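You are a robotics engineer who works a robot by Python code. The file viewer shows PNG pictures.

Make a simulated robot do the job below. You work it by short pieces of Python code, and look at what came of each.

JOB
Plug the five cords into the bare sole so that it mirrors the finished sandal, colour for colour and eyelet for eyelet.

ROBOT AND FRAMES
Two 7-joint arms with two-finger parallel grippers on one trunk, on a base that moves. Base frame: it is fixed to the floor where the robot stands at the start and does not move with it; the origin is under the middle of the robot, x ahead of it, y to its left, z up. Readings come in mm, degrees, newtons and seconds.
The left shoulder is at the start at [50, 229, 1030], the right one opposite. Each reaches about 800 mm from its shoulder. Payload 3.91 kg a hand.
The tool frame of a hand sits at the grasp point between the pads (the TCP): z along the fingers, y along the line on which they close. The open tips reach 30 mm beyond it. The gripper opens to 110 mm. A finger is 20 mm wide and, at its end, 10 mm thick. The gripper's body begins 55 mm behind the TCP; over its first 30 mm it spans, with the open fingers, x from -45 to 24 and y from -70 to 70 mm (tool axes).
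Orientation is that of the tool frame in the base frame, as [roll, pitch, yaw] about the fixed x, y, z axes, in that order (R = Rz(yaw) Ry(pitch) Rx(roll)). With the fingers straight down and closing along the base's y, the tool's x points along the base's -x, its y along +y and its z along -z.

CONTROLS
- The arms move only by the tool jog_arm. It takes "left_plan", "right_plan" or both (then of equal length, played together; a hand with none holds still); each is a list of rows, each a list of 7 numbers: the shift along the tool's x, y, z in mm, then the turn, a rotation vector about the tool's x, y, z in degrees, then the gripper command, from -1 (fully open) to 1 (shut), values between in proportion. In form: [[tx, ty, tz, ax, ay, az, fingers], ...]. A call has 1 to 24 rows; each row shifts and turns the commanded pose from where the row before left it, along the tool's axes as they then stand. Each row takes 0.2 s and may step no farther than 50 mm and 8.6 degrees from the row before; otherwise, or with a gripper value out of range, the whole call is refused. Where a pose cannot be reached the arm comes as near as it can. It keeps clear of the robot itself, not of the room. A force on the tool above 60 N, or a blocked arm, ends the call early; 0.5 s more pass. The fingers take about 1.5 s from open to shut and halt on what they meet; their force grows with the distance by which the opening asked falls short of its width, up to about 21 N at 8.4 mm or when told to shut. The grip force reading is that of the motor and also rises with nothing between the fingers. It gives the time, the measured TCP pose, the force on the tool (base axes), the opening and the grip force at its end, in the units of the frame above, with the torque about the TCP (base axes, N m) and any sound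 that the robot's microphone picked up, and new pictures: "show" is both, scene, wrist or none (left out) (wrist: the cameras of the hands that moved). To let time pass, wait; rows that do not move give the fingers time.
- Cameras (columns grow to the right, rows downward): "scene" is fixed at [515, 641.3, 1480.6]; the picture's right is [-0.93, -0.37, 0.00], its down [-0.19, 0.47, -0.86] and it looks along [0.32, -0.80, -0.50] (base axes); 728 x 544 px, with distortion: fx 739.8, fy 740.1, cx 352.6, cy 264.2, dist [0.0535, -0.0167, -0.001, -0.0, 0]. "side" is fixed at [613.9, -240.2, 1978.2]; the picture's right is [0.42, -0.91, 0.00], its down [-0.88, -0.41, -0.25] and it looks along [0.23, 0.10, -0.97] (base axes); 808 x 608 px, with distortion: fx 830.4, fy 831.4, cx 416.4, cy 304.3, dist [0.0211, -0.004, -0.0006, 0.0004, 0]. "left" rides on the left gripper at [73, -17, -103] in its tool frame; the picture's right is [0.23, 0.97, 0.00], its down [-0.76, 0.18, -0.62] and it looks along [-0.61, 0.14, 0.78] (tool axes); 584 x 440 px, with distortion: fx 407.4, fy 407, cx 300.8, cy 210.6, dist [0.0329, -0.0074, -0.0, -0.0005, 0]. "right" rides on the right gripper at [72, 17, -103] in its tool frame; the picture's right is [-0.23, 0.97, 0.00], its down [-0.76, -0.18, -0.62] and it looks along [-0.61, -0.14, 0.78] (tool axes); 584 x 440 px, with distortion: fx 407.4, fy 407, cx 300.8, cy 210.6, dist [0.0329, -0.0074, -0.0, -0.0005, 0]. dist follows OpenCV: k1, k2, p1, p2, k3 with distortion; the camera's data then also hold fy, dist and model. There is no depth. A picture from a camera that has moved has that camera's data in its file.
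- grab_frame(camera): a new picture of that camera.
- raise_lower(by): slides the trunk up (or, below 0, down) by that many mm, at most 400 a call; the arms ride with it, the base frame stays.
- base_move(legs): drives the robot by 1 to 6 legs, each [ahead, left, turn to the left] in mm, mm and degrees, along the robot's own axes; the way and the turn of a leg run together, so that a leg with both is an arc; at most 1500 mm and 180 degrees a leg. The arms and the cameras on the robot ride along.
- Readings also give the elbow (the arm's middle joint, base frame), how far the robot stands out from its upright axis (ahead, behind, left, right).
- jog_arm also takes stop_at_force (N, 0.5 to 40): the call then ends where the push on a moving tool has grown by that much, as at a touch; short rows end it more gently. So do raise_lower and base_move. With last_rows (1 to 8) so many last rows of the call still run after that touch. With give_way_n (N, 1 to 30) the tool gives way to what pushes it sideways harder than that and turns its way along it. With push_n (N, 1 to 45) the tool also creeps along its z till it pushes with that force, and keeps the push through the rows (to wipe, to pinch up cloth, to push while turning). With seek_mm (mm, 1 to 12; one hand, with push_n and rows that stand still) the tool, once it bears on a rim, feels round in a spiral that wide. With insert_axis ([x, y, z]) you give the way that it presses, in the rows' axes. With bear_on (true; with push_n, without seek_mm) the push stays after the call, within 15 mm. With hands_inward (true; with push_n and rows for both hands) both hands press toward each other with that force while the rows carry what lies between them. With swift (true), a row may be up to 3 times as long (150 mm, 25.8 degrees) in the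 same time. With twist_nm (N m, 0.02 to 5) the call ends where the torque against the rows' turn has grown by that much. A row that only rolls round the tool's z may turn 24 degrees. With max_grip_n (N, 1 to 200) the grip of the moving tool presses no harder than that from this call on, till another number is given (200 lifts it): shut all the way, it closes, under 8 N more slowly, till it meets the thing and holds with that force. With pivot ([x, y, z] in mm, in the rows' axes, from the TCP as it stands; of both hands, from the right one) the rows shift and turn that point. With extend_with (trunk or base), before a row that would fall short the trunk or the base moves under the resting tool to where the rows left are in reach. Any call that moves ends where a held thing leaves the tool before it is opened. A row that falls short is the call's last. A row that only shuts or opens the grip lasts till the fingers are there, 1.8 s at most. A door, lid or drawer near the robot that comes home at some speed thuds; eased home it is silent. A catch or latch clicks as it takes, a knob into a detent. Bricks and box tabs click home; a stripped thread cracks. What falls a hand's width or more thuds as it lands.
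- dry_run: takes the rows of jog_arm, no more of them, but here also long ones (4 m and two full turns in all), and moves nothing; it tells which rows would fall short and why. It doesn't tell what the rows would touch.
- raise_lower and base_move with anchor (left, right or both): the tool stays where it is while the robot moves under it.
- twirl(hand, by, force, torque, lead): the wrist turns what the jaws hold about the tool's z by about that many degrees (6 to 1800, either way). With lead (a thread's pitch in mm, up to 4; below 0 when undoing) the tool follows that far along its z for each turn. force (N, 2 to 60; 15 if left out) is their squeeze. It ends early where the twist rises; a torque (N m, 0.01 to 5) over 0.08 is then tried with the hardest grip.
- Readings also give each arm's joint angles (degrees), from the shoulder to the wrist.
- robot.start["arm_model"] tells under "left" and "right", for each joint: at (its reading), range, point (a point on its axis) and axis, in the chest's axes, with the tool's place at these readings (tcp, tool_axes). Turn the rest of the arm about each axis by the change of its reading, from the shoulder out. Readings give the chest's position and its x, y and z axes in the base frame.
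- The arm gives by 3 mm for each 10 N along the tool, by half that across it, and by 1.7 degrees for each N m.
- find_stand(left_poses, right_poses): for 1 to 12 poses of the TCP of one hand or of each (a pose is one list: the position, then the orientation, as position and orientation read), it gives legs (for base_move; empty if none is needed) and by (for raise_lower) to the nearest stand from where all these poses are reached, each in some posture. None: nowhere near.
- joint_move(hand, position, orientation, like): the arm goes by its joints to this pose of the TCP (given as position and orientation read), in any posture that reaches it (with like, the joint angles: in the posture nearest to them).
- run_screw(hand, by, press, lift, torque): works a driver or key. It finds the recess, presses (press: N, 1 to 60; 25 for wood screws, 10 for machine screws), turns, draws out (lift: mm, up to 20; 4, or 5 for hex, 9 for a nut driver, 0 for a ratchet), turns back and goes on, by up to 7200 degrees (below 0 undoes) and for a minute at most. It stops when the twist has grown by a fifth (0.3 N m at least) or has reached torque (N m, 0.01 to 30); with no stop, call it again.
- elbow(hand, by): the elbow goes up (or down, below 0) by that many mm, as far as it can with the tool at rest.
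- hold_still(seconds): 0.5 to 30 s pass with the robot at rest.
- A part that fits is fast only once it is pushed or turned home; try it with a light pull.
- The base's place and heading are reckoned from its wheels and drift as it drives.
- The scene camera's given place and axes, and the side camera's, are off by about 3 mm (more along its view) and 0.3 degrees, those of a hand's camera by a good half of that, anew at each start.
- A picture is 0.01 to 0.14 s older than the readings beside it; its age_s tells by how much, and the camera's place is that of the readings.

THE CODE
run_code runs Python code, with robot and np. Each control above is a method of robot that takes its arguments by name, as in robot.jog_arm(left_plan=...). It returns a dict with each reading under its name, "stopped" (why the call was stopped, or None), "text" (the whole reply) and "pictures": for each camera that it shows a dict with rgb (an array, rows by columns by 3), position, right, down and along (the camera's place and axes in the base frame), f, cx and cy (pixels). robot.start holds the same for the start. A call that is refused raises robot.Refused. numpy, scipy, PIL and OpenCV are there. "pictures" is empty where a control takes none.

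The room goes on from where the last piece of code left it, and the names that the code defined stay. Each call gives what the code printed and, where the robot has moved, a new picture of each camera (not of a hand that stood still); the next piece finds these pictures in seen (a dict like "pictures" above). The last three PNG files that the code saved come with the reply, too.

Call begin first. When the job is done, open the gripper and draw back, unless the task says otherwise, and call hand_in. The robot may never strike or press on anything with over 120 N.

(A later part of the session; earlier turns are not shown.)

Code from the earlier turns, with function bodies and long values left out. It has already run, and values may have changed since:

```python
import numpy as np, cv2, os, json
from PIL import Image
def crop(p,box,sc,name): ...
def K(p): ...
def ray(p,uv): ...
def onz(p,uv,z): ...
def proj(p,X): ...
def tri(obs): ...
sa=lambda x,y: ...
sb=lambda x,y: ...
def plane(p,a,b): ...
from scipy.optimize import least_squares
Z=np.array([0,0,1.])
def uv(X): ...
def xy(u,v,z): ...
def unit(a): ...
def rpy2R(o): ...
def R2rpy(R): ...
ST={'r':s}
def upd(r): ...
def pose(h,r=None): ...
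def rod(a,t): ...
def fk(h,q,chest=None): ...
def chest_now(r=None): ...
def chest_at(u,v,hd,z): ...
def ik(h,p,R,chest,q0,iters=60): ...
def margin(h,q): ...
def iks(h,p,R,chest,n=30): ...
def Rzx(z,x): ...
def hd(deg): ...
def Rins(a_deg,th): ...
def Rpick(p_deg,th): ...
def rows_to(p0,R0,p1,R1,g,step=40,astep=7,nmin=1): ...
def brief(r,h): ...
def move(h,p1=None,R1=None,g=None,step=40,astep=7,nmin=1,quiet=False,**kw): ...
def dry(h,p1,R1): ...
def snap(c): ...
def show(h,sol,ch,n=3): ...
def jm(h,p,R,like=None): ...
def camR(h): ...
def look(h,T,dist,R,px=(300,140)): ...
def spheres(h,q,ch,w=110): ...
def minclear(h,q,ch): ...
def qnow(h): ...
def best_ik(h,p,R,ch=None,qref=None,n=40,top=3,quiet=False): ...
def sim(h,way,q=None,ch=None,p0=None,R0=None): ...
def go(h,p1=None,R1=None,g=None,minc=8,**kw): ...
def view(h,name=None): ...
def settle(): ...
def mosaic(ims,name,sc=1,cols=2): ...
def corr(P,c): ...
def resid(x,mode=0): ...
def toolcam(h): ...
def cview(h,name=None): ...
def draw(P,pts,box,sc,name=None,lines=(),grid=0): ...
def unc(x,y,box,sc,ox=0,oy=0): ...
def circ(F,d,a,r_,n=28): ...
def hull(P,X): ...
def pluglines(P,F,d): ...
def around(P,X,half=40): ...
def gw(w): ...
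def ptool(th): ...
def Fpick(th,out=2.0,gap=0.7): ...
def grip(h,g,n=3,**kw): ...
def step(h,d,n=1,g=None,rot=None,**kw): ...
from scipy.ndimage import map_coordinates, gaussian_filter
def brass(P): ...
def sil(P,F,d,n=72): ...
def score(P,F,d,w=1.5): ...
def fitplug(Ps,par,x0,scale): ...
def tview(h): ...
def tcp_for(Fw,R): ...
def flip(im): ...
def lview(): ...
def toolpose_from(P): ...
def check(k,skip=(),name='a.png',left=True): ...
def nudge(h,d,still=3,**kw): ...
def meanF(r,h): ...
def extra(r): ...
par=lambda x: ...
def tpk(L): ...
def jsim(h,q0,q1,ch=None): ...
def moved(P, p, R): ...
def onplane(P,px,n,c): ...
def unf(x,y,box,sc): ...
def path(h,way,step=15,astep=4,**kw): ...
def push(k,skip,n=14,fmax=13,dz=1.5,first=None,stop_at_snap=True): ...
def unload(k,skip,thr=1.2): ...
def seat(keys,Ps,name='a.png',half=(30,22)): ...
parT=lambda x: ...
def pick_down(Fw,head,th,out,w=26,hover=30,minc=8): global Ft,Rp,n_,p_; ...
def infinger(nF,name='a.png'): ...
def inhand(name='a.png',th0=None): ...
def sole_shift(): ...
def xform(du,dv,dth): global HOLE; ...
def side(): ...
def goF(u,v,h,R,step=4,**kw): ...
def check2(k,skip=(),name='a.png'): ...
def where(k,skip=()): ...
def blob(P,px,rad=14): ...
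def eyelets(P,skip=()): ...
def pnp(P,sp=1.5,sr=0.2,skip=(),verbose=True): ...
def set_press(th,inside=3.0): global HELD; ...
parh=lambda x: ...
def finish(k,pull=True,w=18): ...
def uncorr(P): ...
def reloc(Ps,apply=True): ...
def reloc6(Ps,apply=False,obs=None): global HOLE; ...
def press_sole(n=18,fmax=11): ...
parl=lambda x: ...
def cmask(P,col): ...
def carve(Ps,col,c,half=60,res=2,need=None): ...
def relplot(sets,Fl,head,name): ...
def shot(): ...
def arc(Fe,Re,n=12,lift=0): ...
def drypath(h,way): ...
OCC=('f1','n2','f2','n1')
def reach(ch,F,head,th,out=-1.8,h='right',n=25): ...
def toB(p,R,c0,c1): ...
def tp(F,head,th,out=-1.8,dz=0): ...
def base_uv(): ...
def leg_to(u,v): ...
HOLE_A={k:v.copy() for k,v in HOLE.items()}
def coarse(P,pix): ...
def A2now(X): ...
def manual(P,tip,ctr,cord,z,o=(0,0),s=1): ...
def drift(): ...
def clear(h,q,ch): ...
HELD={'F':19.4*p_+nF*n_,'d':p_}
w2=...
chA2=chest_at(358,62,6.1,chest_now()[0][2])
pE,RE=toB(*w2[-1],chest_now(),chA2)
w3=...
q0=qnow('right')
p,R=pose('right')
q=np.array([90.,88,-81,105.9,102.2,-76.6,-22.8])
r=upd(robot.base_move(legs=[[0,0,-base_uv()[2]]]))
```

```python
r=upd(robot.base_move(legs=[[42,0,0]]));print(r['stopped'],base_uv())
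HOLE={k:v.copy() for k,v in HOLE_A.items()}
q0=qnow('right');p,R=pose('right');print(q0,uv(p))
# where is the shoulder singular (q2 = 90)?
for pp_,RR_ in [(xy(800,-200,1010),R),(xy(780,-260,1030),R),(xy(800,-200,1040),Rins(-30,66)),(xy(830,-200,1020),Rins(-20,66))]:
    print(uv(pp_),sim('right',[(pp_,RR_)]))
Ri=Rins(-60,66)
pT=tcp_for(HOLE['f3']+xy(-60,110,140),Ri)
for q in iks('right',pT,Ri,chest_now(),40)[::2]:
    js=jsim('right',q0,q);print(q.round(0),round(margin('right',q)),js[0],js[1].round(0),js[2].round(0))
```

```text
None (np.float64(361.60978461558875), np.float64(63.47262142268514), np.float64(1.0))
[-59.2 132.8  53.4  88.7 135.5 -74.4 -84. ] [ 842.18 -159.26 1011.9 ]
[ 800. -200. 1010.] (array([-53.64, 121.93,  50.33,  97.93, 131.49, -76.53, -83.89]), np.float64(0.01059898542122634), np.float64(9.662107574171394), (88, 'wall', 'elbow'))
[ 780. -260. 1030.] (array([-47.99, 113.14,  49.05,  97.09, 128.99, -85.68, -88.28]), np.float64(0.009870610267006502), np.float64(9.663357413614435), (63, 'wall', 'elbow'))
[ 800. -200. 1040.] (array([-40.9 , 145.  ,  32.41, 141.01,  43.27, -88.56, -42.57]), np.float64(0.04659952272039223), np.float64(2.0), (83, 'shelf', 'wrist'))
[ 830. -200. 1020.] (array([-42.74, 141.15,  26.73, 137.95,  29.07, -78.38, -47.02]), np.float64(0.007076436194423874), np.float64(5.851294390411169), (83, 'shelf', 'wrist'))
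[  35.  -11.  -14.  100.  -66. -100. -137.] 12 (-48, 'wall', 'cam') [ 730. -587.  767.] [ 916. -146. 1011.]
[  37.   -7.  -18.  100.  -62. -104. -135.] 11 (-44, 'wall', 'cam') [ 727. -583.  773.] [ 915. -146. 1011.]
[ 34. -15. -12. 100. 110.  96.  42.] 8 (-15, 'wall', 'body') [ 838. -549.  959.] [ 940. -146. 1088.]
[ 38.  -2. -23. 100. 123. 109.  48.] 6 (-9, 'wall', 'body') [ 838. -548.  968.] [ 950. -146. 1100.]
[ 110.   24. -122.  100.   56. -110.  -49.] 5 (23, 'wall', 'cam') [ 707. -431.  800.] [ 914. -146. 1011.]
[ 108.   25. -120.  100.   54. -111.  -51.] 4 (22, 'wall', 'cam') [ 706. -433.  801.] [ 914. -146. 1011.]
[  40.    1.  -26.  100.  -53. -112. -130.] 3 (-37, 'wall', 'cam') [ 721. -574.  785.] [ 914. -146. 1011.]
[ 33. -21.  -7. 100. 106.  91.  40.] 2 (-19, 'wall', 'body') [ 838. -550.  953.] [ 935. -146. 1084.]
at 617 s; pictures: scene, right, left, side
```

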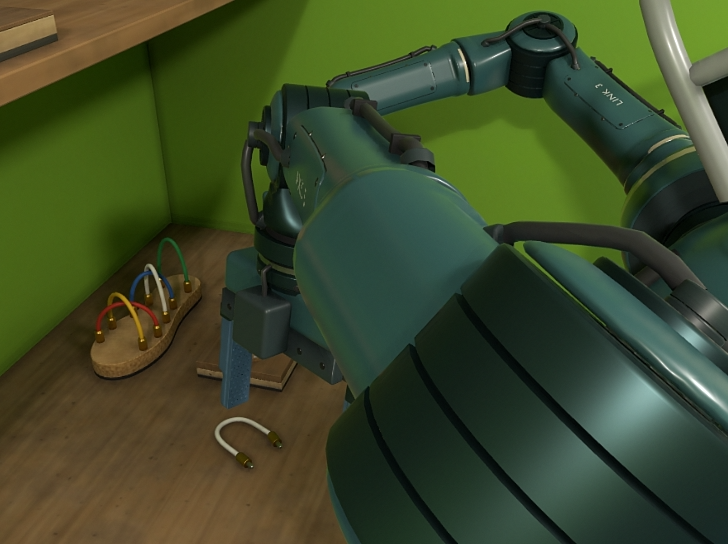

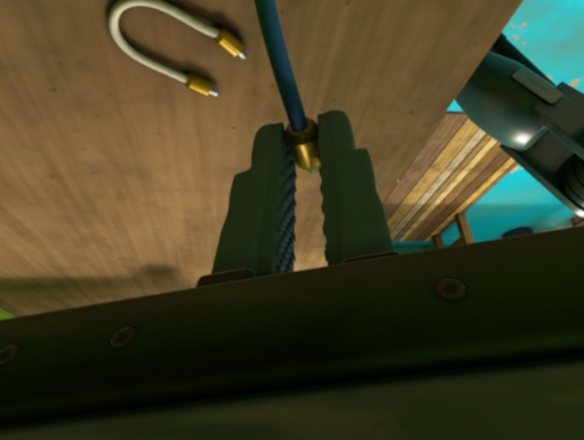

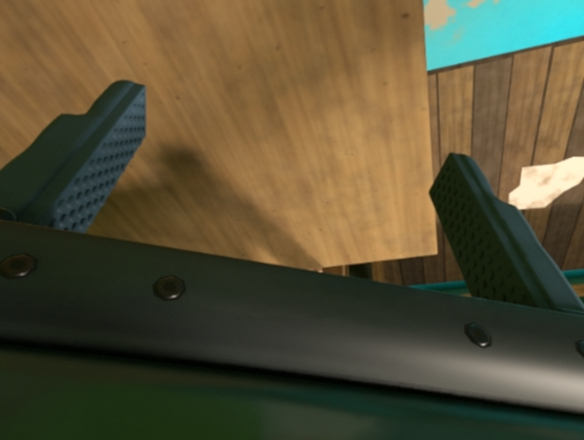

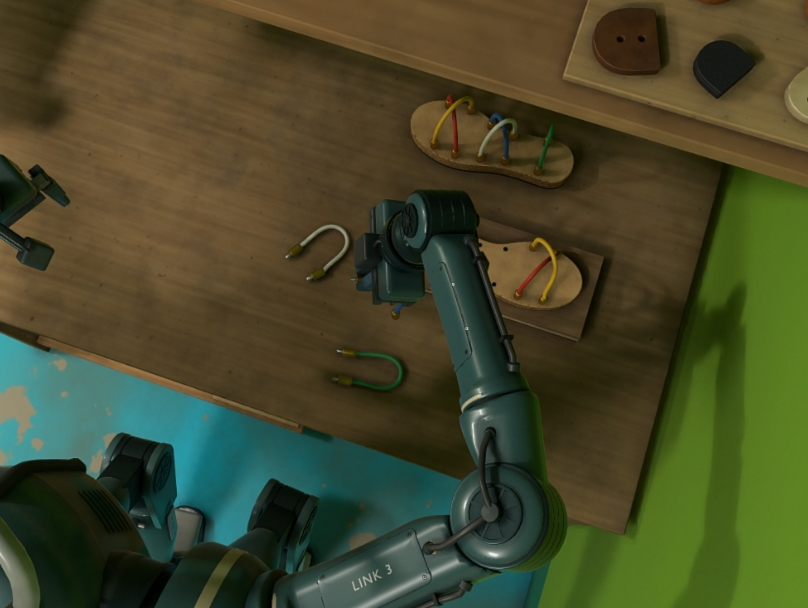

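```python
ch=chest_now();R=pose('right')[1]
for pp_ in [xy(740,-260,1020),xy(720,-280,1020),xy(700,-300,1020)]:
    s=sim('right',[(pp_,R)]);qs=s[0];print(uv(pp_),s)
    for pt in [xy(760,-250,1030),xy(790,-220,1030)]:
        for q1 in (70,100):
            g_=qs.copy();g_[0]=q1;g_[1]=68;g_[2]=qs[2]-(q1-qs[0])
            q,e=ik('right',pt,R,ch,g_);js=jsim('right',qs,q);print('    ',uv(pt),q.round(0),round(e,1),js[0],js[1].round(0),js[2].round(0))
```

```text
[ 740. -260. 1020.] (array([-43.76, 105.31,  47.31, 106.7 , 125.09, -86.43, -84.14]), np.float64(0.009951237782364298), np.float64(9.837825589165561), (47, 'wall', 'elbow'))
     [ 760. -250. 1030.] [  80.   72.  -66.  103.  115. -100.  -76.] 0.0 (31, 'wall', 'elbow') [ 718. -310.  983.] [ 756. -239. 1003.]
     [ 760. -250. 1030.] [106.  74. -96. 103. 120. -94. -79.] 0.1 (31, 'wall', 'elbow') [ 718. -306.  978.] [ 755. -238. 1003.]
     [ 790. -220. 1030.] [  82.   65.  -67.   98.  113. -100.  -73.] 0.0 (31, 'wall', 'elbow') [ 724. -312.  973.] [ 786. -209. 1003.]
     [ 790. -220. 1030.] [105.  66. -96.  98. 120. -91. -77.] 0.1 (31, 'wall', 'elbow') [ 725. -305.  970.] [ 785. -208. 1003.]
[ 720. -280. 1020.] (array([-40.69,  99.18,  46.97, 108.78, 122.38, -91.06, -84.49]), np.float64(0.00984751481449058), np.float64(9.80262619651296), (38, 'wall', 'elbow'))
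     [ 760. -250. 1030.] [  78.   72.  -63.  103.  114. -101.  -75.] 0.0 (31, 'wall', 'elbow') [ 709. -303.  982.] [ 756. -239. 1003.]
     [ 760. -250. 1030.] [103.  74. -93. 103. 120. -94. -79.] 0.1 (31, 'wall', 'elbow') [ 710. -297.  978.] [ 755. -238. 1003.]
     [ 790. -220. 1030.] [  80.   64.  -64.   98.  112. -101.  -72.] 0.3 (31, 'wall', 'elbow') [ 713. -306.  972.] [ 785. -209. 1003.]
     [ 790. -220. 1030.] [103.  66. -94.  98. 120. -92. -77.] 0.1 (31, 'wall', 'elbow') [ 713. -297.  970.] [ 785. -207. 1003.]
[ 700. -300. 1020.] (array([-37.86,  92.83,  47.45, 110.37, 119.59, -96.57, -84.99]), np.float64(0.009774704872154354), np.float64(9.777475635447274), (32, 'wall', 'elbow'))
     [ 760. -250. 1030.] [  76.   72.  -60.  103.  113. -102.  -75.] 0.3 (31, 'wall', 'elbow') [ 695. -302.  981.] [ 755. -238. 1003.]
     [ 760. -250. 1030.] [101.  74. -90. 103. 119. -95. -78.] 0.1 (31, 'wall', 'elbow') [ 695. -296.  979.] [ 755. -237. 1003.]
     [ 790. -220. 1030.] [  78.   64.  -61.   98.  111. -102.  -72.] 0.2 (31, 'wall', 'elbow') [ 696. -305.  972.] [ 785. -209. 1003.]
     [ 790. -220. 1030.] [100.  66. -91.  98. 119. -93. -76.] 0.1 (31, 'wall', 'elbow') [ 696. -297.  971.] [ 785. -206. 1003.]
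at 617 s; pictures: none, as the robot has not moved
```

```python
go('right',xy(720,-280,1020),R,step=12)
q,e=ik('right',xy(790,-220,1030),R,chest_now(),np.array([95,66,-86,98,119,-93,-76.]));js=jsim('right',qnow('right'),q);print(q,js)
if js[0][0]>25 and js[1][2]>965: r=jm('right',xy(790,-220,1030),R,like=q)
```

```text
right uvz [ 720.63 -277.36 1019.6 ] rpy [-179.9, 24.0, -61.7] F [-0.5, 0.3, 0.5] w 10.8 gf 20.9 q [-36.9, 100.2, 41.8, 109.2, 123.1, -89.2, -84.9] elb [ 470.45 -466.15 1181.9 ] stop None
[ 96.21  66.13 -85.78  98.1  117.43 -93.86 -75.61] ((30, 'wall', 'elbow'), array([ 712.68, -297.86,  970.85]), array([ 785.48, -208.68, 1002.7 ]))
Traceback (most recent call last):
  File "code113", line 3, in <module>
    if js[0][0]>25 and js[1][2]>965: r=jm('right',xy(790,-220,1030),R,like=q)
                                       ~~^^^^^^^^^^^^^^^^^^^^^^^^^^^^^^^^^^^^
  File "code8", line 6, in jm
    r=upd(robot.joint_move(hand=h,position=[float(x) for x in p],orientation=[float(x) for x in R2rpy(R)],**kw));brief(r,h);return r
          ~~~~~~~~~~~~~~~~^^^^^^^^^^^^^^^^^^^^^^^^^^^^^^^^^^^^^^^^^^^^^^^^^^^^^^^^^^^^^^^^^^^^^^^^^^^^^^^^^^^^^
Refused: it found no way there; nothing moved
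at 623 s; pictures: scene, right, side
```

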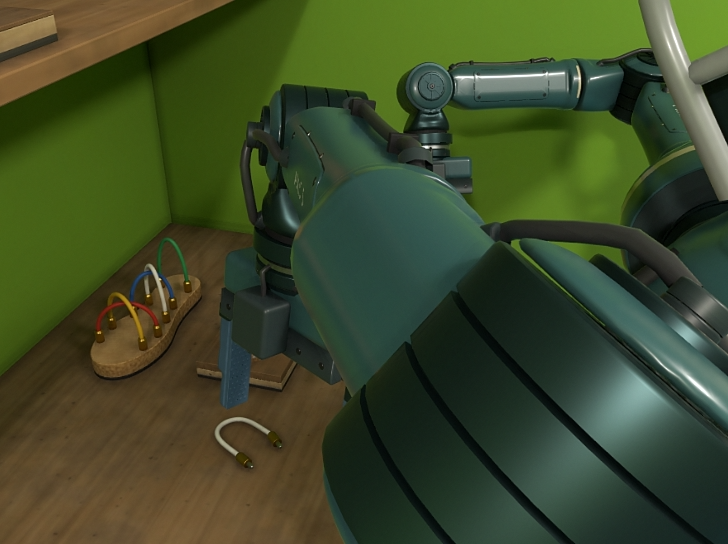

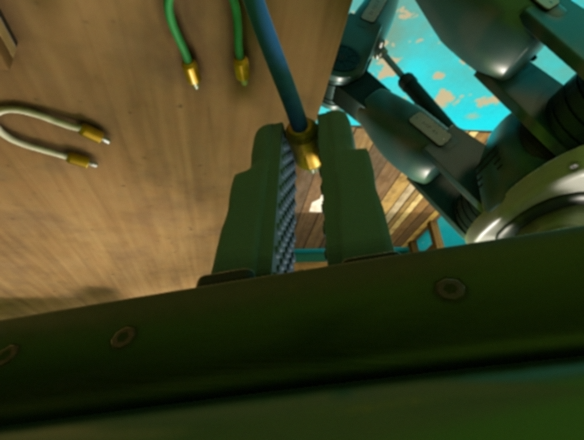

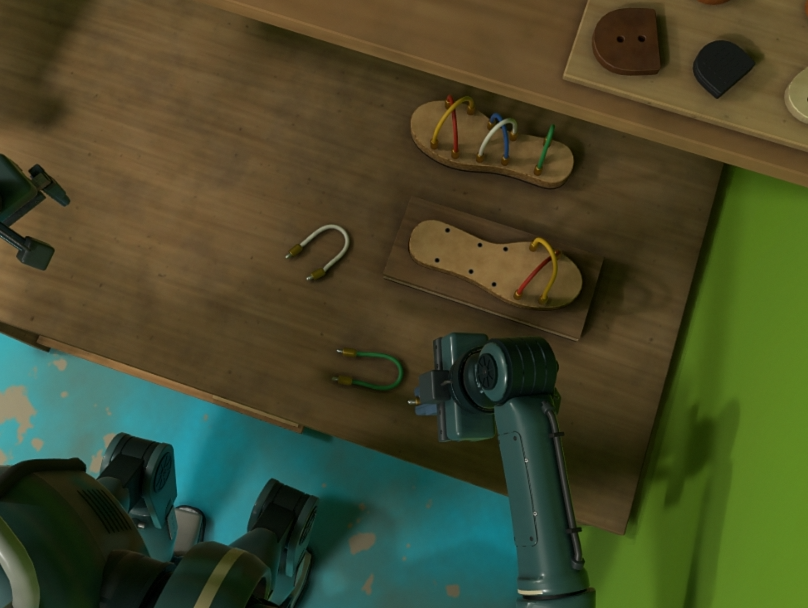

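```python
ch=chest_now()
for way in ([(xy(740,-340,1020),Rpick(130,66)),(xy(770,-400,1010),Rins(-30,66)),(xy(780,-430,1000),Rins(-10,66))],
            [(xy(680,-340,1020),R),(xy(650,-380,1010),R),(xy(650,-380,980),R)]):
    for i in range(1,len(way)+1):
        s=sim('right',way[:i]);print(s,uv(fk('right',s[0],ch)[2][3]).round(0))
    print(drypath('right',way))
```

```text
(array([ -41.7 ,  106.12,   41.53,   93.47,  123.71,  -98.04, -113.85]), np.float64(0.001793393823942043), np.float64(16.957289589520613), (40, 'wall', 'elbow')) [ 495. -458. 1200.]
(array([ -39.54,   66.68,   37.52,  137.4 ,   15.01,  -69.76, -111.61]), np.float64(0.014635299747318161), np.float64(6.595089439301603), (30, 'wall', 'elbow')) [ 359. -456. 1040.]
(array([ -53.2 ,   60.47,   53.65,  126.26,   40.12,  -38.28, -142.61]), np.float64(0.053967673920666315), np.float64(6.595089439301603), (30, 'wall', 'elbow')) [ 314. -444. 1043.]
every row is in reach
(array([ -30.42,   85.13,   44.42,  108.42,  115.19, -105.3 ,  -88.83]), np.float64(0.006018623746957387), np.float64(9.695598772392373), (30, 'wall', 'elbow')) [ 424. -475. 1118.]
(array([ -37.54,   77.01,   55.31,  107.34,  110.3 , -113.  ,  -94.59]), np.float64(0.04621861935840671), np.float64(2.0), (30, 'wall', 'elbow')) [ 395. -471. 1087.]
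(array([ -39.29,   75.33,   52.28,  107.95,  107.33, -109.24,  -97.09]), np.float64(0.04621861935840671), np.float64(2.0), (30, 'wall', 'elbow')) [ 388. -469. 1079.]
every row is in reach
at 627 s; pictures: scene, side
```

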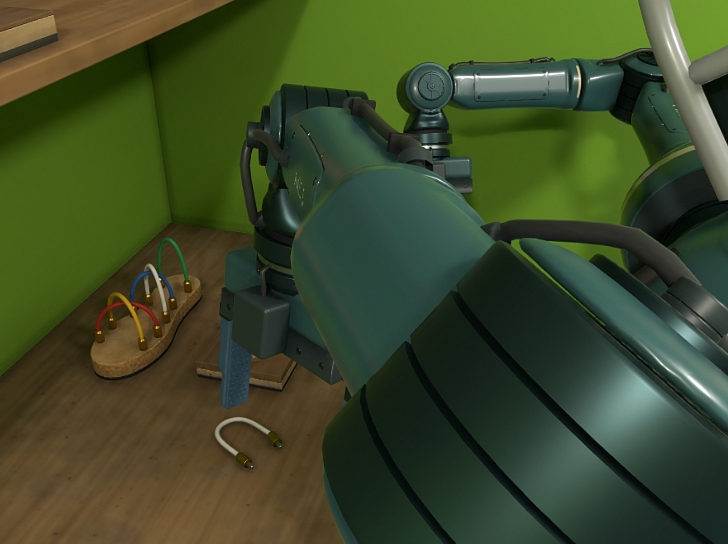

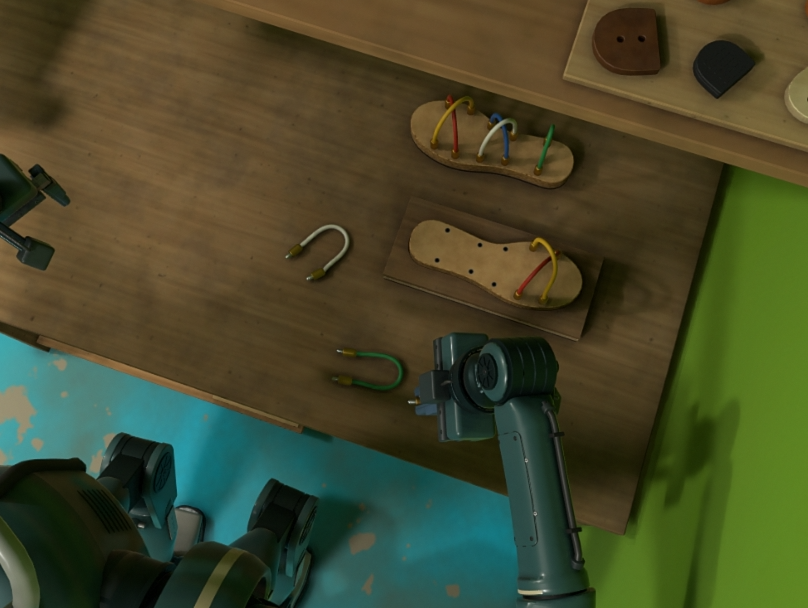

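```python
way=[(xy(740,-340,1020),Rpick(130,66)),(xy(770,-400,1005),Rins(-30,66))]
path('right',way[:1],step=10,astep=3)
s=sim('right',way[1:]);print(s)
path('right',way[1:],step=10,astep=3)
Ri=Rins(-60,66)
w3=[(xy(820,-380,990),Rins(-30,66)),(xy(860,-280,1000),Rins(-40,66)),(tcp_for(HOLE['f3']+xy(-30,40,125),Rins(-50,66)),Rins(-50,66)),(tcp_for(HOLE['f3']+[0,0,110],Ri),Ri),(tcp_for(HOLE['f3']+[0,0,5],Ri),Ri)]
for i in range(1,len(w3)+1):
    s=sim('right',w3[:i]);print(s,uv(fk('right',s[0],ch)[2][3]).round(0))
print(drypath('right',w3))
```

```text
right uvz [ 741.62 -340.54 1019.1 ] rpy [-179.6, 24.2, -43.5] F [0.2, 0.2, -0.7] w 10.8 gf 21.4 q [-41.1, 105.9, 40.8, 93.5, 123.9, -97.8, -114.1] elb [ 494.71 -460.87 1198.7 ] stop None
(array([ -39.44,   66.32,   36.42,  137.18,   13.94,  -69.24, -111.25]), np.float64(0.015027782300467987), np.float64(6.815828421872368), (30, 'wall', 'elbow'))
right uvz [ 769.63 -399.39 1005.3 ] rpy [179.6, -66.0, -22.8] F [-0.5, 0.6, -0.5] w 10.8 gf 21.3 q [-40.7, 66.0, 38.4, 137.6, 14.9, -68.9, -112.1] elb [ 355.09 -452.2  1039.2 ] stop None
(array([-31.46,  89.15,  17.17, 130.31,  11.96, -69.3 , -87.56]), np.float64(0.1823212928272965), np.float64(9.730644642001806), (30, 'wall', 'elbow')) [ 435. -475. 1127.]
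(array([-52.98, 133.48,  32.85, 125.02,  34.19, -86.88, -51.26]), np.float64(0.28888121740753875), np.float64(9.730644642001806), (30, 'wall', 'elbow')) [ 603. -379. 1256.]
(array([-64.  , 145.  ,  46.57, 104.76,  45.63, -91.62, -54.75]), np.float64(2.0917425906734777), np.float64(2.0), (30, 'wall', 'elbow')) [ 658. -327. 1239.]
(array([-64.  , 145.  ,  42.82,  95.1 ,  49.93, -85.82, -55.26]), np.float64(22.797304960896707), np.float64(2.0), (30, 'wall', 'elbow')) [ 658. -328. 1238.]
(array([-64.  , 145.  ,  30.03,  99.37,  47.23, -70.43, -43.57]), np.float64(69.04193091658179), np.float64(2.0), (30, 'wall', 'elbow')) [ 657. -331. 1234.]
every row is in reach
at 637 s; pictures: scene, right, side
```

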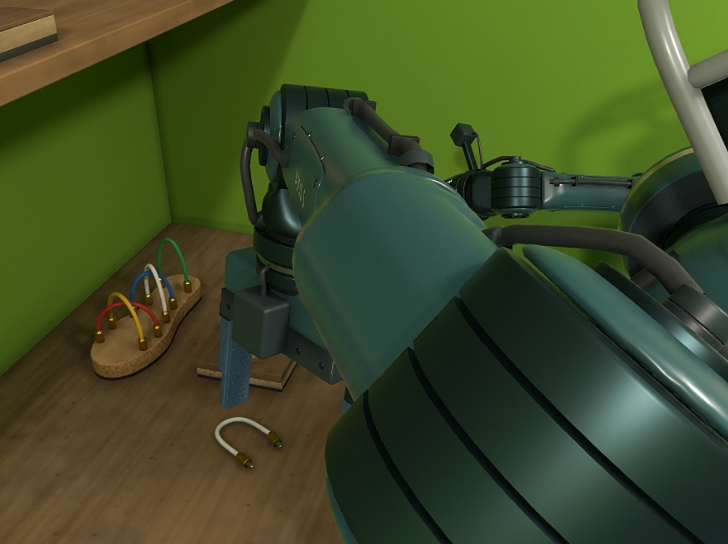

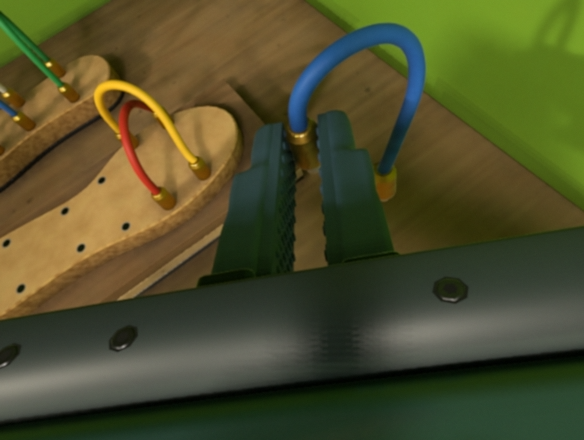

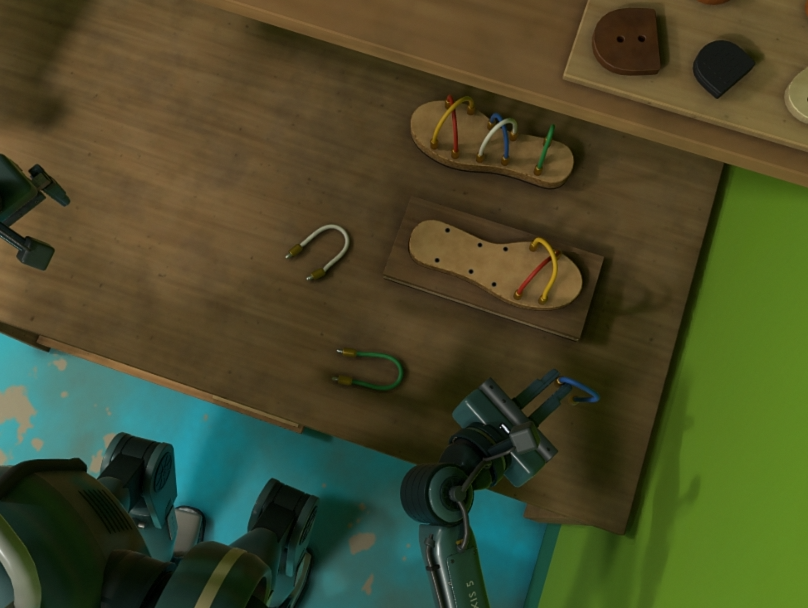

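```python
r=upd(robot.elbow(hand='right',by=-70));brief(r,'right')
for i in range(1,len(w3)+1):
    s=sim('right',w3[:i]);print(s,uv(fk('right',s[0],chest_now())[2][3]).round(0))
print(drypath('right',w3))
```

```text
right uvz [ 769.82 -399.51 1005.4 ] rpy [179.7, -65.9, -23.0] F [0.0, -0.4, 0.7] w 10.8 gf 21.2 q [-25.3, 54.9, 30.5, 137.5, 14.7, -72.5, -126.1] elb [ 362.13 -424.02  973.6 ] stop None
(array([  -7.99,   62.64,    7.55,  130.02,    9.19,  -74.2 , -116.06]), np.float64(0.04929125223818182), np.float64(10.066583004863276), (64, 'wall', 'elbow')) [ 419. -441.  992.]
(array([  29.76,   43.29,  -28.58,  124.8 ,   -9.1 , -102.77, -116.3 ]), np.float64(0.0876819780079559), np.float64(10.066583004863276), (64, 'wall', 'elbow')) [ 548. -367.  941.]
(array([  44.6 ,   28.72,  -36.91,  104.09,  -18.73, -107.66, -115.43]), np.float64(0.0876819780079559), np.float64(7.339196718693586), (52, 'table', 'elbow')) [ 623. -299.  947.]
(array([  48.55,   26.  ,  -36.3 ,   88.6 ,  -21.84, -104.85, -110.78]), np.float64(0.0876819780079559), np.float64(7.339196718693586), (52, 'table', 'elbow')) [ 639. -285.  958.]
(array([ 40.07,  24.55, -38.84,  80.99, -25.07, -95.73, -99.4 ]), np.float64(0.0876819780079559), np.float64(7.339196718693586), (6, 'sole', 'body')) [ 613. -278.  924.]
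every row is in reach
at 638 s; pictures: scene, side
```

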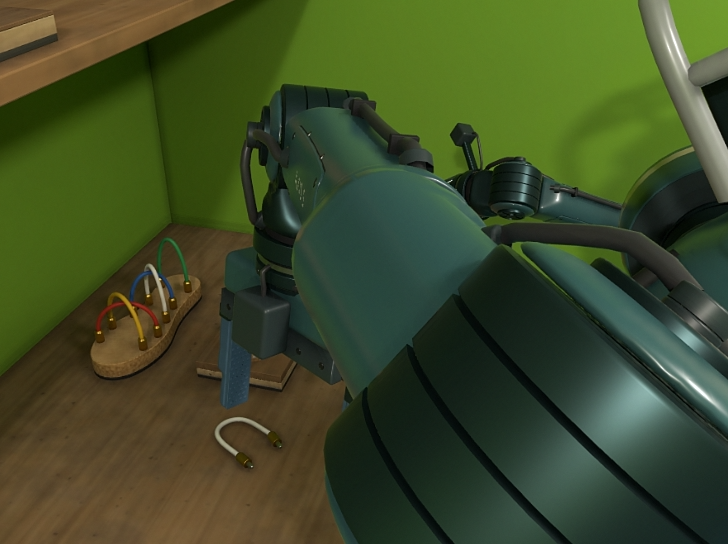

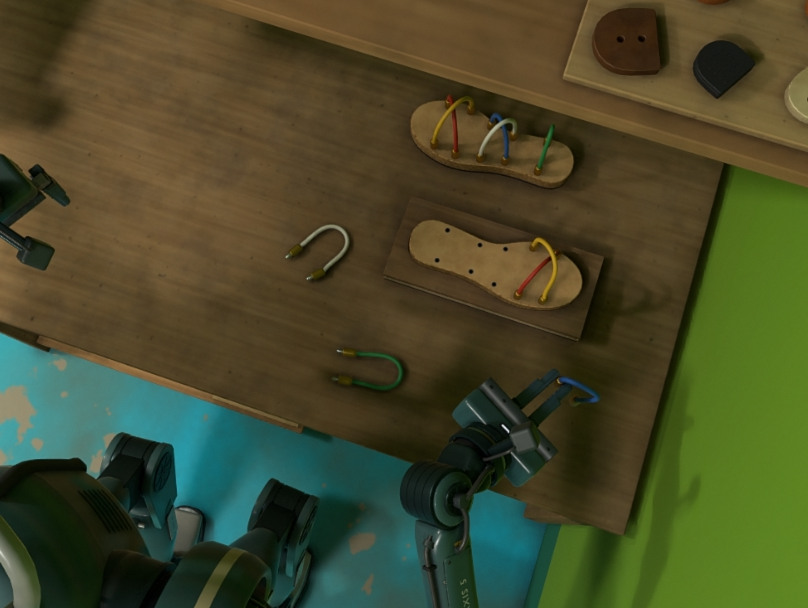

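```python
path('right',w3[:2],step=12,astep=3)
r=upd(robot.elbow(hand='right',by=90));brief(r,'right')
Rv=Rins(-45,66)
go('right',xy(865,-215,985),Rv,step=12)
robot.hold_still(seconds=1.0)
P=cview('right')
draw(P,[proj(P,X) for X in HOLE.values()],(0,0,584,300),2,'a.png')
```

```text
right uvz [ 859.01 -280.14 1000.3 ] rpy [179.8, -66.1, -33.1] F [-0.1, 0.2, -0.4] w 10.8 gf 21.1 q [26.8, 40.8, -26.0, 124.9, -11.8, -101.5, -118.7] elb [ 539.7  -356.59  932.1 ] stop None
right uvz [ 858.9  -280.23 1000.2 ] rpy [179.8, -66.2, -33.2] F [-0.3, 0.3, -0.2] w 10.8 gf 21.3 q [46.3, 56.7, -52.0, 125.0, 3.2, -103.2, -97.5] elb [ 559.07 -413.65 1021.3 ] stop None
right uvz [ 864.9  -214.29  983.1 ] rpy [180.0, -66.0, -38.5] F [-0.5, 0.0, -0.4] w 10.8 gf 20.9 q [44.3, 38.3, -52.0, 118.6, -10.8, -115.0, -101.7] elb [ 601.74 -340.31  971.  ] stop None
at 646 s; pictures: scene, right, side, a.png
```

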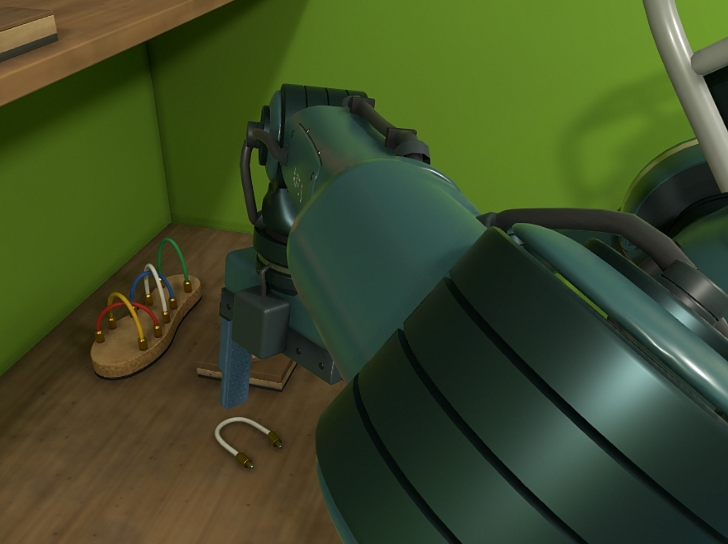

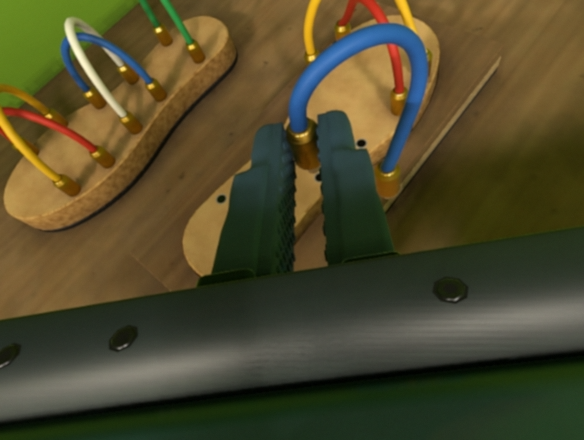

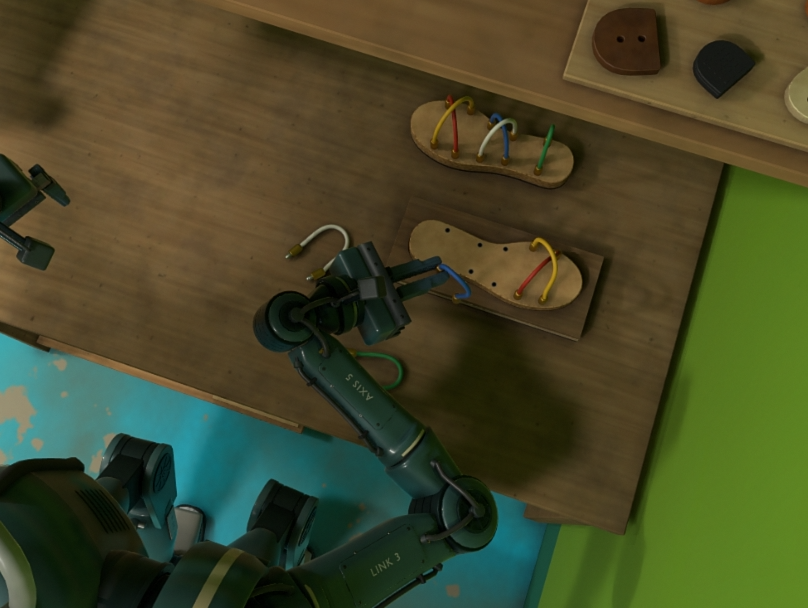

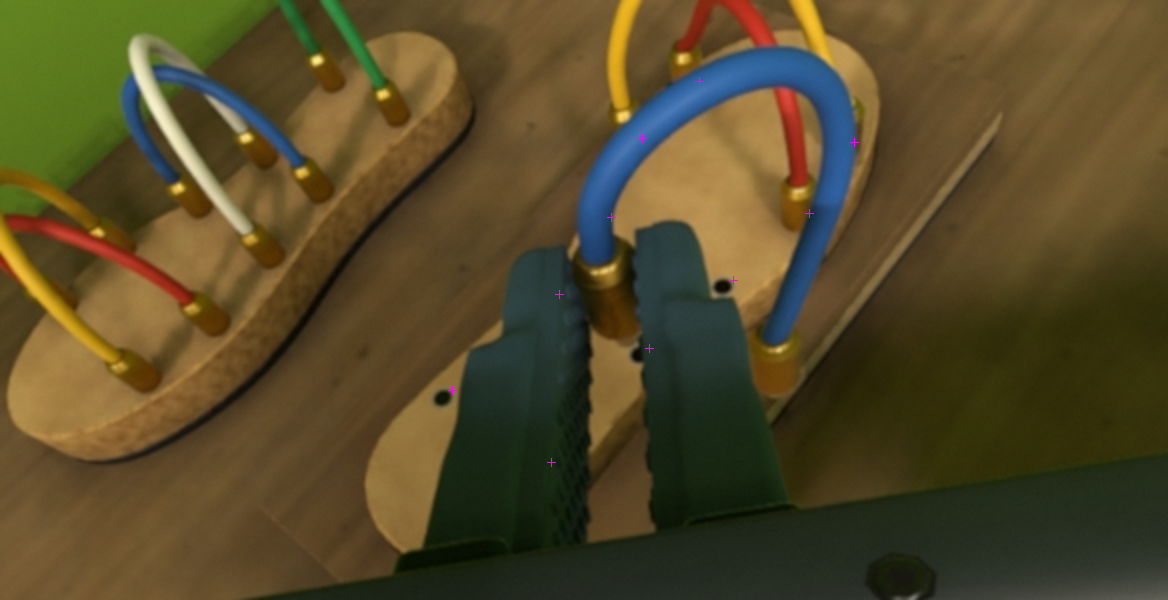

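```python
coarse(P,{'f5':(221.3,199),'n3':(361.3,143)})
Ps=[]
for pos in (xy(835,-275,975),xy(845,-262,960)):
    go('right',pos,Rv,step=8);robot.hold_still(seconds=0.5);Ps.append(cview('right'))
mosaic([draw(P,[proj(P,X) for X in HOLE.values()],(40,40,340,290),2) for P in Ps],'a.png')
print([[o[0] for o in eyelets(P,OCC)] for P in Ps])
```

```text
coarse [0.96 3.93] 0.6141503553505705
right uvz [ 835.81 -275.29  975.6 ] rpy [-179.9, -65.9, -38.5] F [-0.3, 0.7, -0.3] w 10.8 gf 20.8 q [35.5, 50.8, -45.0, 126.2, -6.5, -109.2, -99.4] elb [ 548.78 -393.55  981.1 ] stop None
right uvz [ 846.3  -260.98  961.  ] rpy [-180.0, -66.0, -38.6] F [-0.3, 0.1, -0.2] w 10.8 gf 20.9 q [35.9, 47.6, -47.5, 123.0, -9.3, -108.7, -98.6] elb [ 557.95 -379.3   969.1 ] stop None
[['f3', 'f4', 'f5', 'n5'], ['f3', 'f4', 'f5', 'n5']]
at 651 s; pictures: scene, right, side, a.png
```

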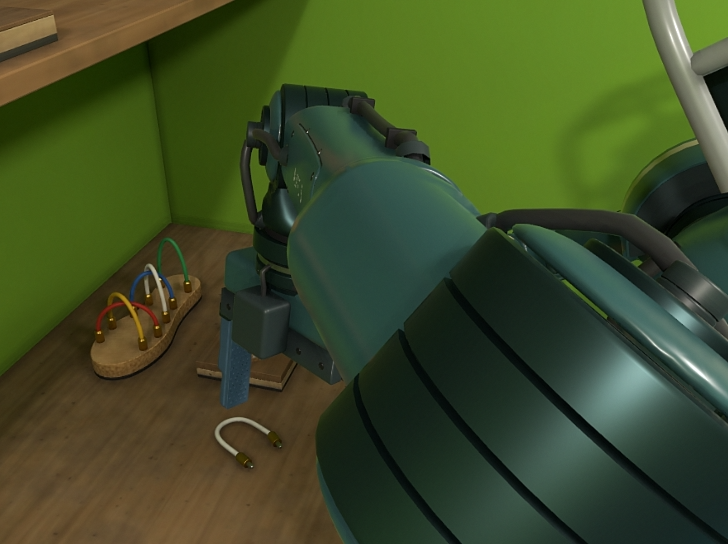

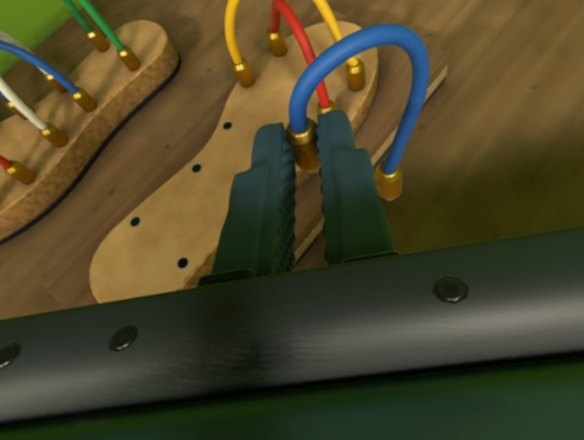

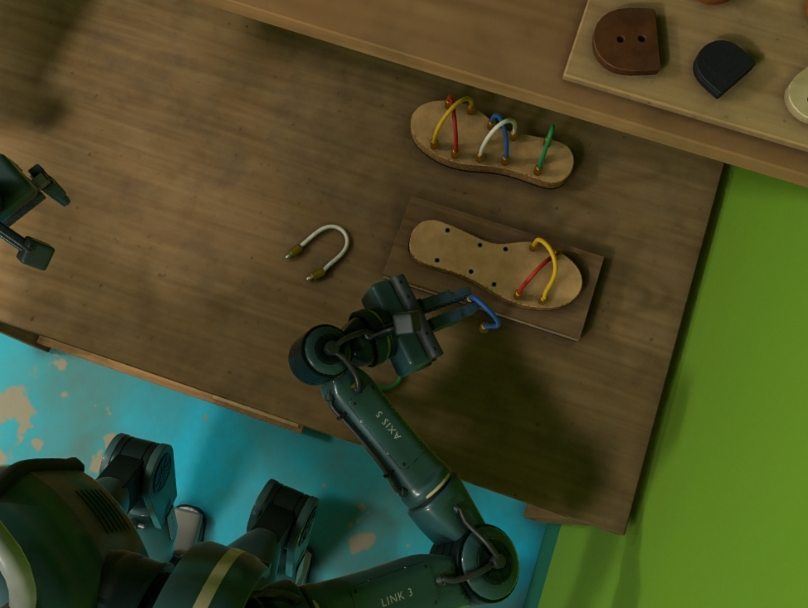

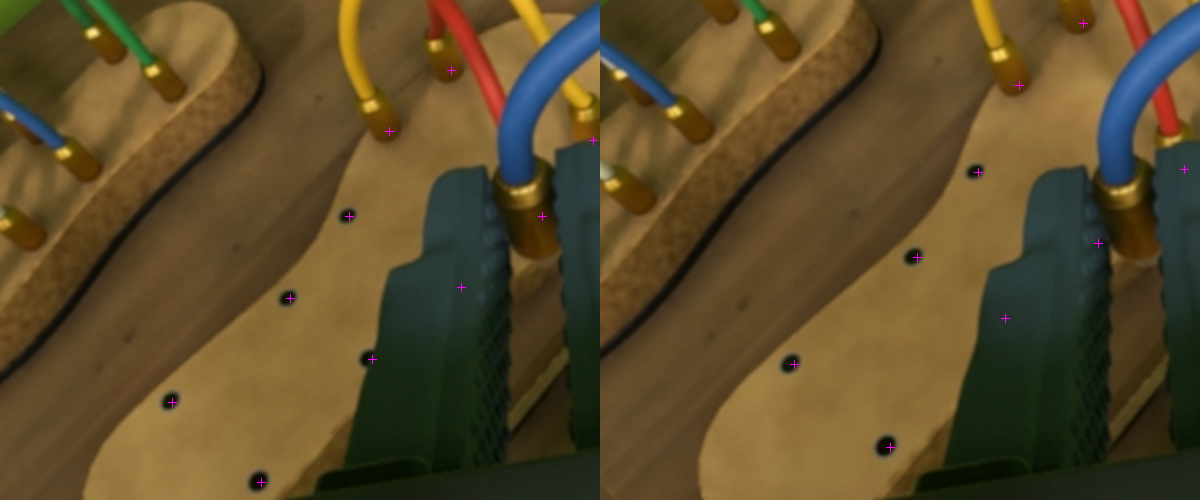

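```python
reloc(Ps)
def plugshift(P,k,rad=4.0):
    F=HOLE[k];c=F+[0,0,9]
    if (c-P['position'])@P['along']<40: return None
    q,N=sil(P,F,-Z);H,W=P['rgb'].shape[:2]
    ok=(q[:,0]>6)&(q[:,0]<W-6)&(q[:,1]>6)&(q[:,1]<H-6)
    top=proj(P,F+[0,0,22])-proj(P,c);top/=np.linalg.norm(top)
    ok&=(N@top<0.75)
    if ok.sum()<0.7*len(q): return None
    q,N=q[ok],N[ok];B=brass(P);f=lambda z:map_coordinates(B,[z[...,1],z[...,0]],order=1,mode='nearest')
    g=np.arange(-rad,rad+0.01,0.25);D=np.stack(np.meshgrid(g,g,indexing='ij'),-1).reshape(-1,1,2)
    s=np.clip(f(q+D-1.5*N)-f(q+D+1.5*N),-20,45)+np.clip(f(q+D-0.75*N)-f(q+D+0.75*N),-15,30);S=s.mean(1);i=S.argmax()
    return D[i,0],S[i],np.mean(s[i]>12)
for P in Ps:
    Q=pnp(P,sp=0.6,sr=0.1,skip=OCC)
    for k in OCC: print('  ',k,plugshift(Q,k))
```

```text
sole du,dv,dth,dz [ 0.92  0.45 -0.09 -0.06] cost 0.4 [['f3', 'f4', 'f5', 'n5'], ['f3', 'f4', 'f5', 'n5']]
[[-0.06 -0.02 -0.2   0.   -0.02 -0.  ]
 [ 0.06 -0.01  0.14 -0.01  0.01  0.01]]
pnp ['f3', 'f4', 'f5', 'n5'] corr [-0.07 -0.03 -0.23  0.01 -0.02 -0.  ] res [0.07 0.05 0.11 0.03]
   f1 (array([ 0.  , -0.25]), np.float64(57.77044641243158), np.float64(0.9846153846153847))
   n2 (array([-2.25,  4.  ]), np.float64(22.35898544704843), np.float64(0.7666666666666667))
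   f2 (array([-0.75, -0.75]), np.float64(63.22787990988034), np.float64(1.0))
   n1 (array([-0.5, -4. ]), np.float64(51.52601562450794), np.float64(0.8305084745762712))
pnp ['f3', 'f4', 'f5', 'n5'] corr [ 0.05 -0.02  0.12 -0.01  0.01  0.01] res [0.05 0.04 0.04 0.08]
   f1 (array([ 0.  , -0.25]), np.float64(58.70436064319813), np.float64(0.9692307692307692))
   n2 (array([ 0.  , -0.75]), np.float64(16.539854440917516), np.float64(0.3))
   f2 (array([-0.5, -1. ]), np.float64(64.50769209785312), np.float64(1.0))
   n1 (array([ 0.5, -1. ]), np.float64(66.67715832385272), np.float64(1.0))
at 651 s; pictures: none, as the robot has not moved
```

```python
def marks(P,skip=()):
    ob=[(k,X,q,0.3) for k,X,q in eyelets(P,tuple(skip)+OCC)]
    for k in OCC:
        s=plugshift(P,k,5.0)
        if s is not None and s[1]>48 and s[2]>0.92 and np.abs(s[0]).max()<4.9:
            c=HOLE[k]+[0,0,9];up=proj(P,c+[0,0,5])-proj(P,c);up/=np.linalg.norm(up)
            ob.append((k.upper(),c,proj(P,c)+s[0]-0.6*up,0.6))
    return ob
def pnp(P,sp=1.5,sr=0.2,skip=(),verbose=True):
    ob=marks(P,skip)
    if not ob:
        P['n']=0;P['marks']=[]
        if verbose: print('no marks')
        return P
    X=np.array([o[1] for o in ob]);q=np.array([o[2] for o in ob]);sg=np.array([o[3] for o in ob])[:,None]
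    f=lambda e:np.r_[((proj(corr(P,e),X)-q)/sg).ravel(),e[:3]/sp,e[3:]/sr]
    r=least_squares(f,np.zeros(6),loss='soft_l1');Q=corr(P,r.x)
    if verbose: print('pnp',[o[0] for o in ob],'corr',r.x,'res',np.linalg.norm(np.atleast_2d(proj(Q,X)-q),axis=1))
    Q['e']=r.x;Q['n']=len(ob);Q['marks']=[o[0] for o in ob];return Q
P=pnp(cview('right'),sp=0.6,sr=0.1)
Sd=side()
Image.fromarray(Sd['rgb'][270:350,440:540]).resize((1000,800),Image.BICUBIC).save('a.png')
p,R=pose('right');Fh=p+R@HELD['F'];print(uv(Fh),proj(Sd,Fh))
```

```text
pnp ['f3', 'f4', 'f5', 'n5', 'F1', 'F2', 'N1'] corr [ 0.03  0.    0.26 -0.01  0.    0.02] res [0.03 0.04 0.05 0.06 0.53 0.44 0.59]
[ 864.42 -279.17  941.6 ] [465.96 297.56]
at 651 s; pictures: a.png
```

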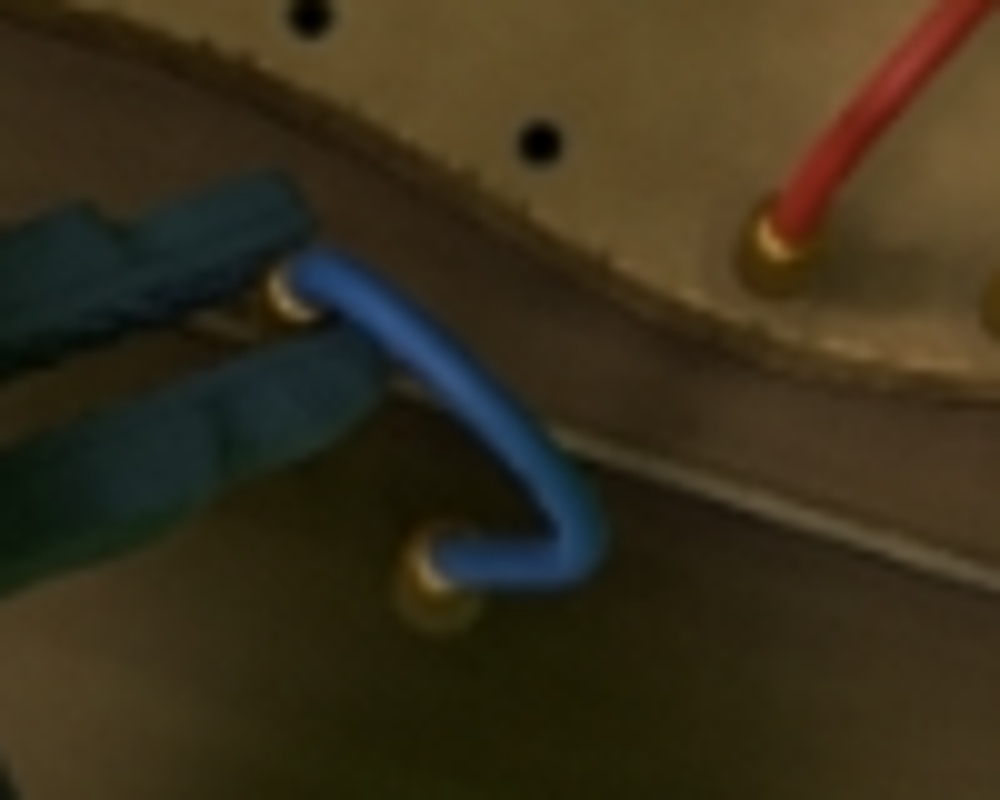

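```python
X,res=tri([(Sd,(483.7,327.2)),(P,(389,183))]);print(uv(X),res)
parV=lambda x:(xy(x[0],x[1],x[2]),-Z)
x,sc_=fitplug([P],parV,uv(X)+[0,0,-9],[1,1,2]);print(x,sc_)
tipS=xy(*x)-[0,0,9.5];d=R.T@(tipS-Fh);print('tip-F uvz',uv(tipS-Fh),'along a',(tipS-Fh)@hd(-45),'right',(tipS-Fh)@hd(-135))
draw(P,[],(350,140,430,220),8,'a.png',lines=pluglines(P,*parV(x))+pluglines(P,X-[0,0,9],-Z))
```

```text
[ 849.93 -312.48  885.27] 2.116060150300104
[ 885.4  -353.57  780.77] 35.84134399581577
tip-F uvz [  20.98  -74.41 -170.33] along a 67.4479284868054 right 37.778284192864106
at 651 s; pictures: a.png
```

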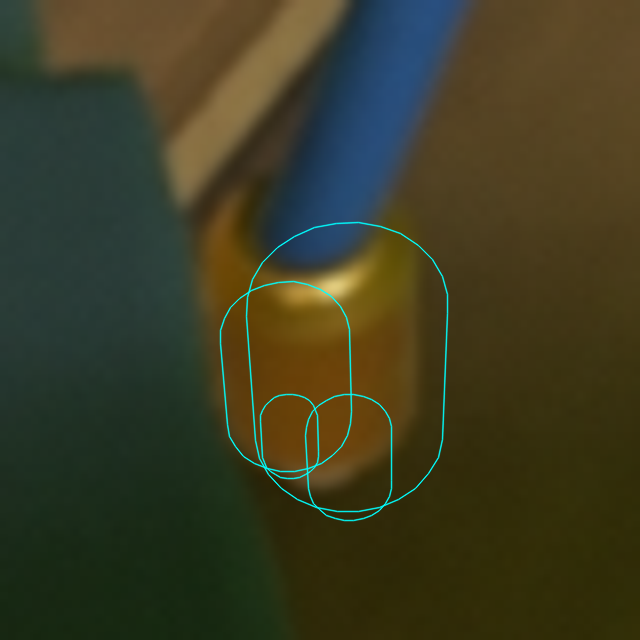

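```python
print({k:uv(X)[:2].round(1) for k,X in HOLE.items()})
Ri=Rins(-60,66)
go('right',xy(850,-255,1000),Rv,step=10)
goF(948,-264,105,Ri,step=8,astep=3)
goF(948,-264,80,Ri,step=5)
robot.hold_still(seconds=1.5)
P=pnp(cview('right'),sp=0.6,sr=0.1);brief(ST['r'],'right');print(clear('right',qnow('right'),chest_now()))
Sd=side()
mosaic([draw(P,[],(250,60,480,260),3),cv2.resize(Sd['rgb'][215:315,430:545],(690,600),interpolation=cv2.INTER_CUBIC)],'a.png')
```

```text
{'f1': array([ 987.2, -372.3]), 'f2': array([ 988.7, -338.1]), 'f3': array([ 974.7, -302. ]), 'f4': array([ 968.8, -265.9]), 'f5': array([ 974.9, -215.6]), 'n1': array([ 919. , -372.4]), 'n2': array([ 914.5, -338.2]), 'n3': array([ 920.2, -302.1]), 'n4': array([ 927.6, -265.9]), 'n5': array([ 927.9, -215.7])}
right uvz [ 847.9  -255.73  999.6 ] rpy [179.9, -65.9, -38.5] F [-0.4, 0.7, -0.2] w 10.8 gf 21.0 q [40.9, 46.1, -45.8, 124.6, -6.6, -113.1, -103.2] elb [ 576.97 -377.54  978.9 ] stop None
pnp ['f4', 'n3', 'N2'] corr [ 0.13  0.41 -0.04 -0.04  0.02 -0.02] res [0.14 0.06 0.07]
right uvz [ 933.92 -241.88  961.7 ] rpy [-179.8, -65.7, -53.9] F [-0.2, -0.9, 0.3] w 10.8 gf 21.6 q [50.0, 28.8, -50.9, 92.7, -14.7, -112.3, -97.6] elb [ 637.25 -295.44  971.8 ] stop None
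{'wall': (204, 'elbow'), 'back': (300, 'body'), 'table': (75, 'elbow'), 'shelf': (203, 'cam'), 'sole': (84, 'body'), 'arch': (124, 'body'), 'sandal': (131, 'body')}
at 659 s; pictures: scene, right, side, a.png
```

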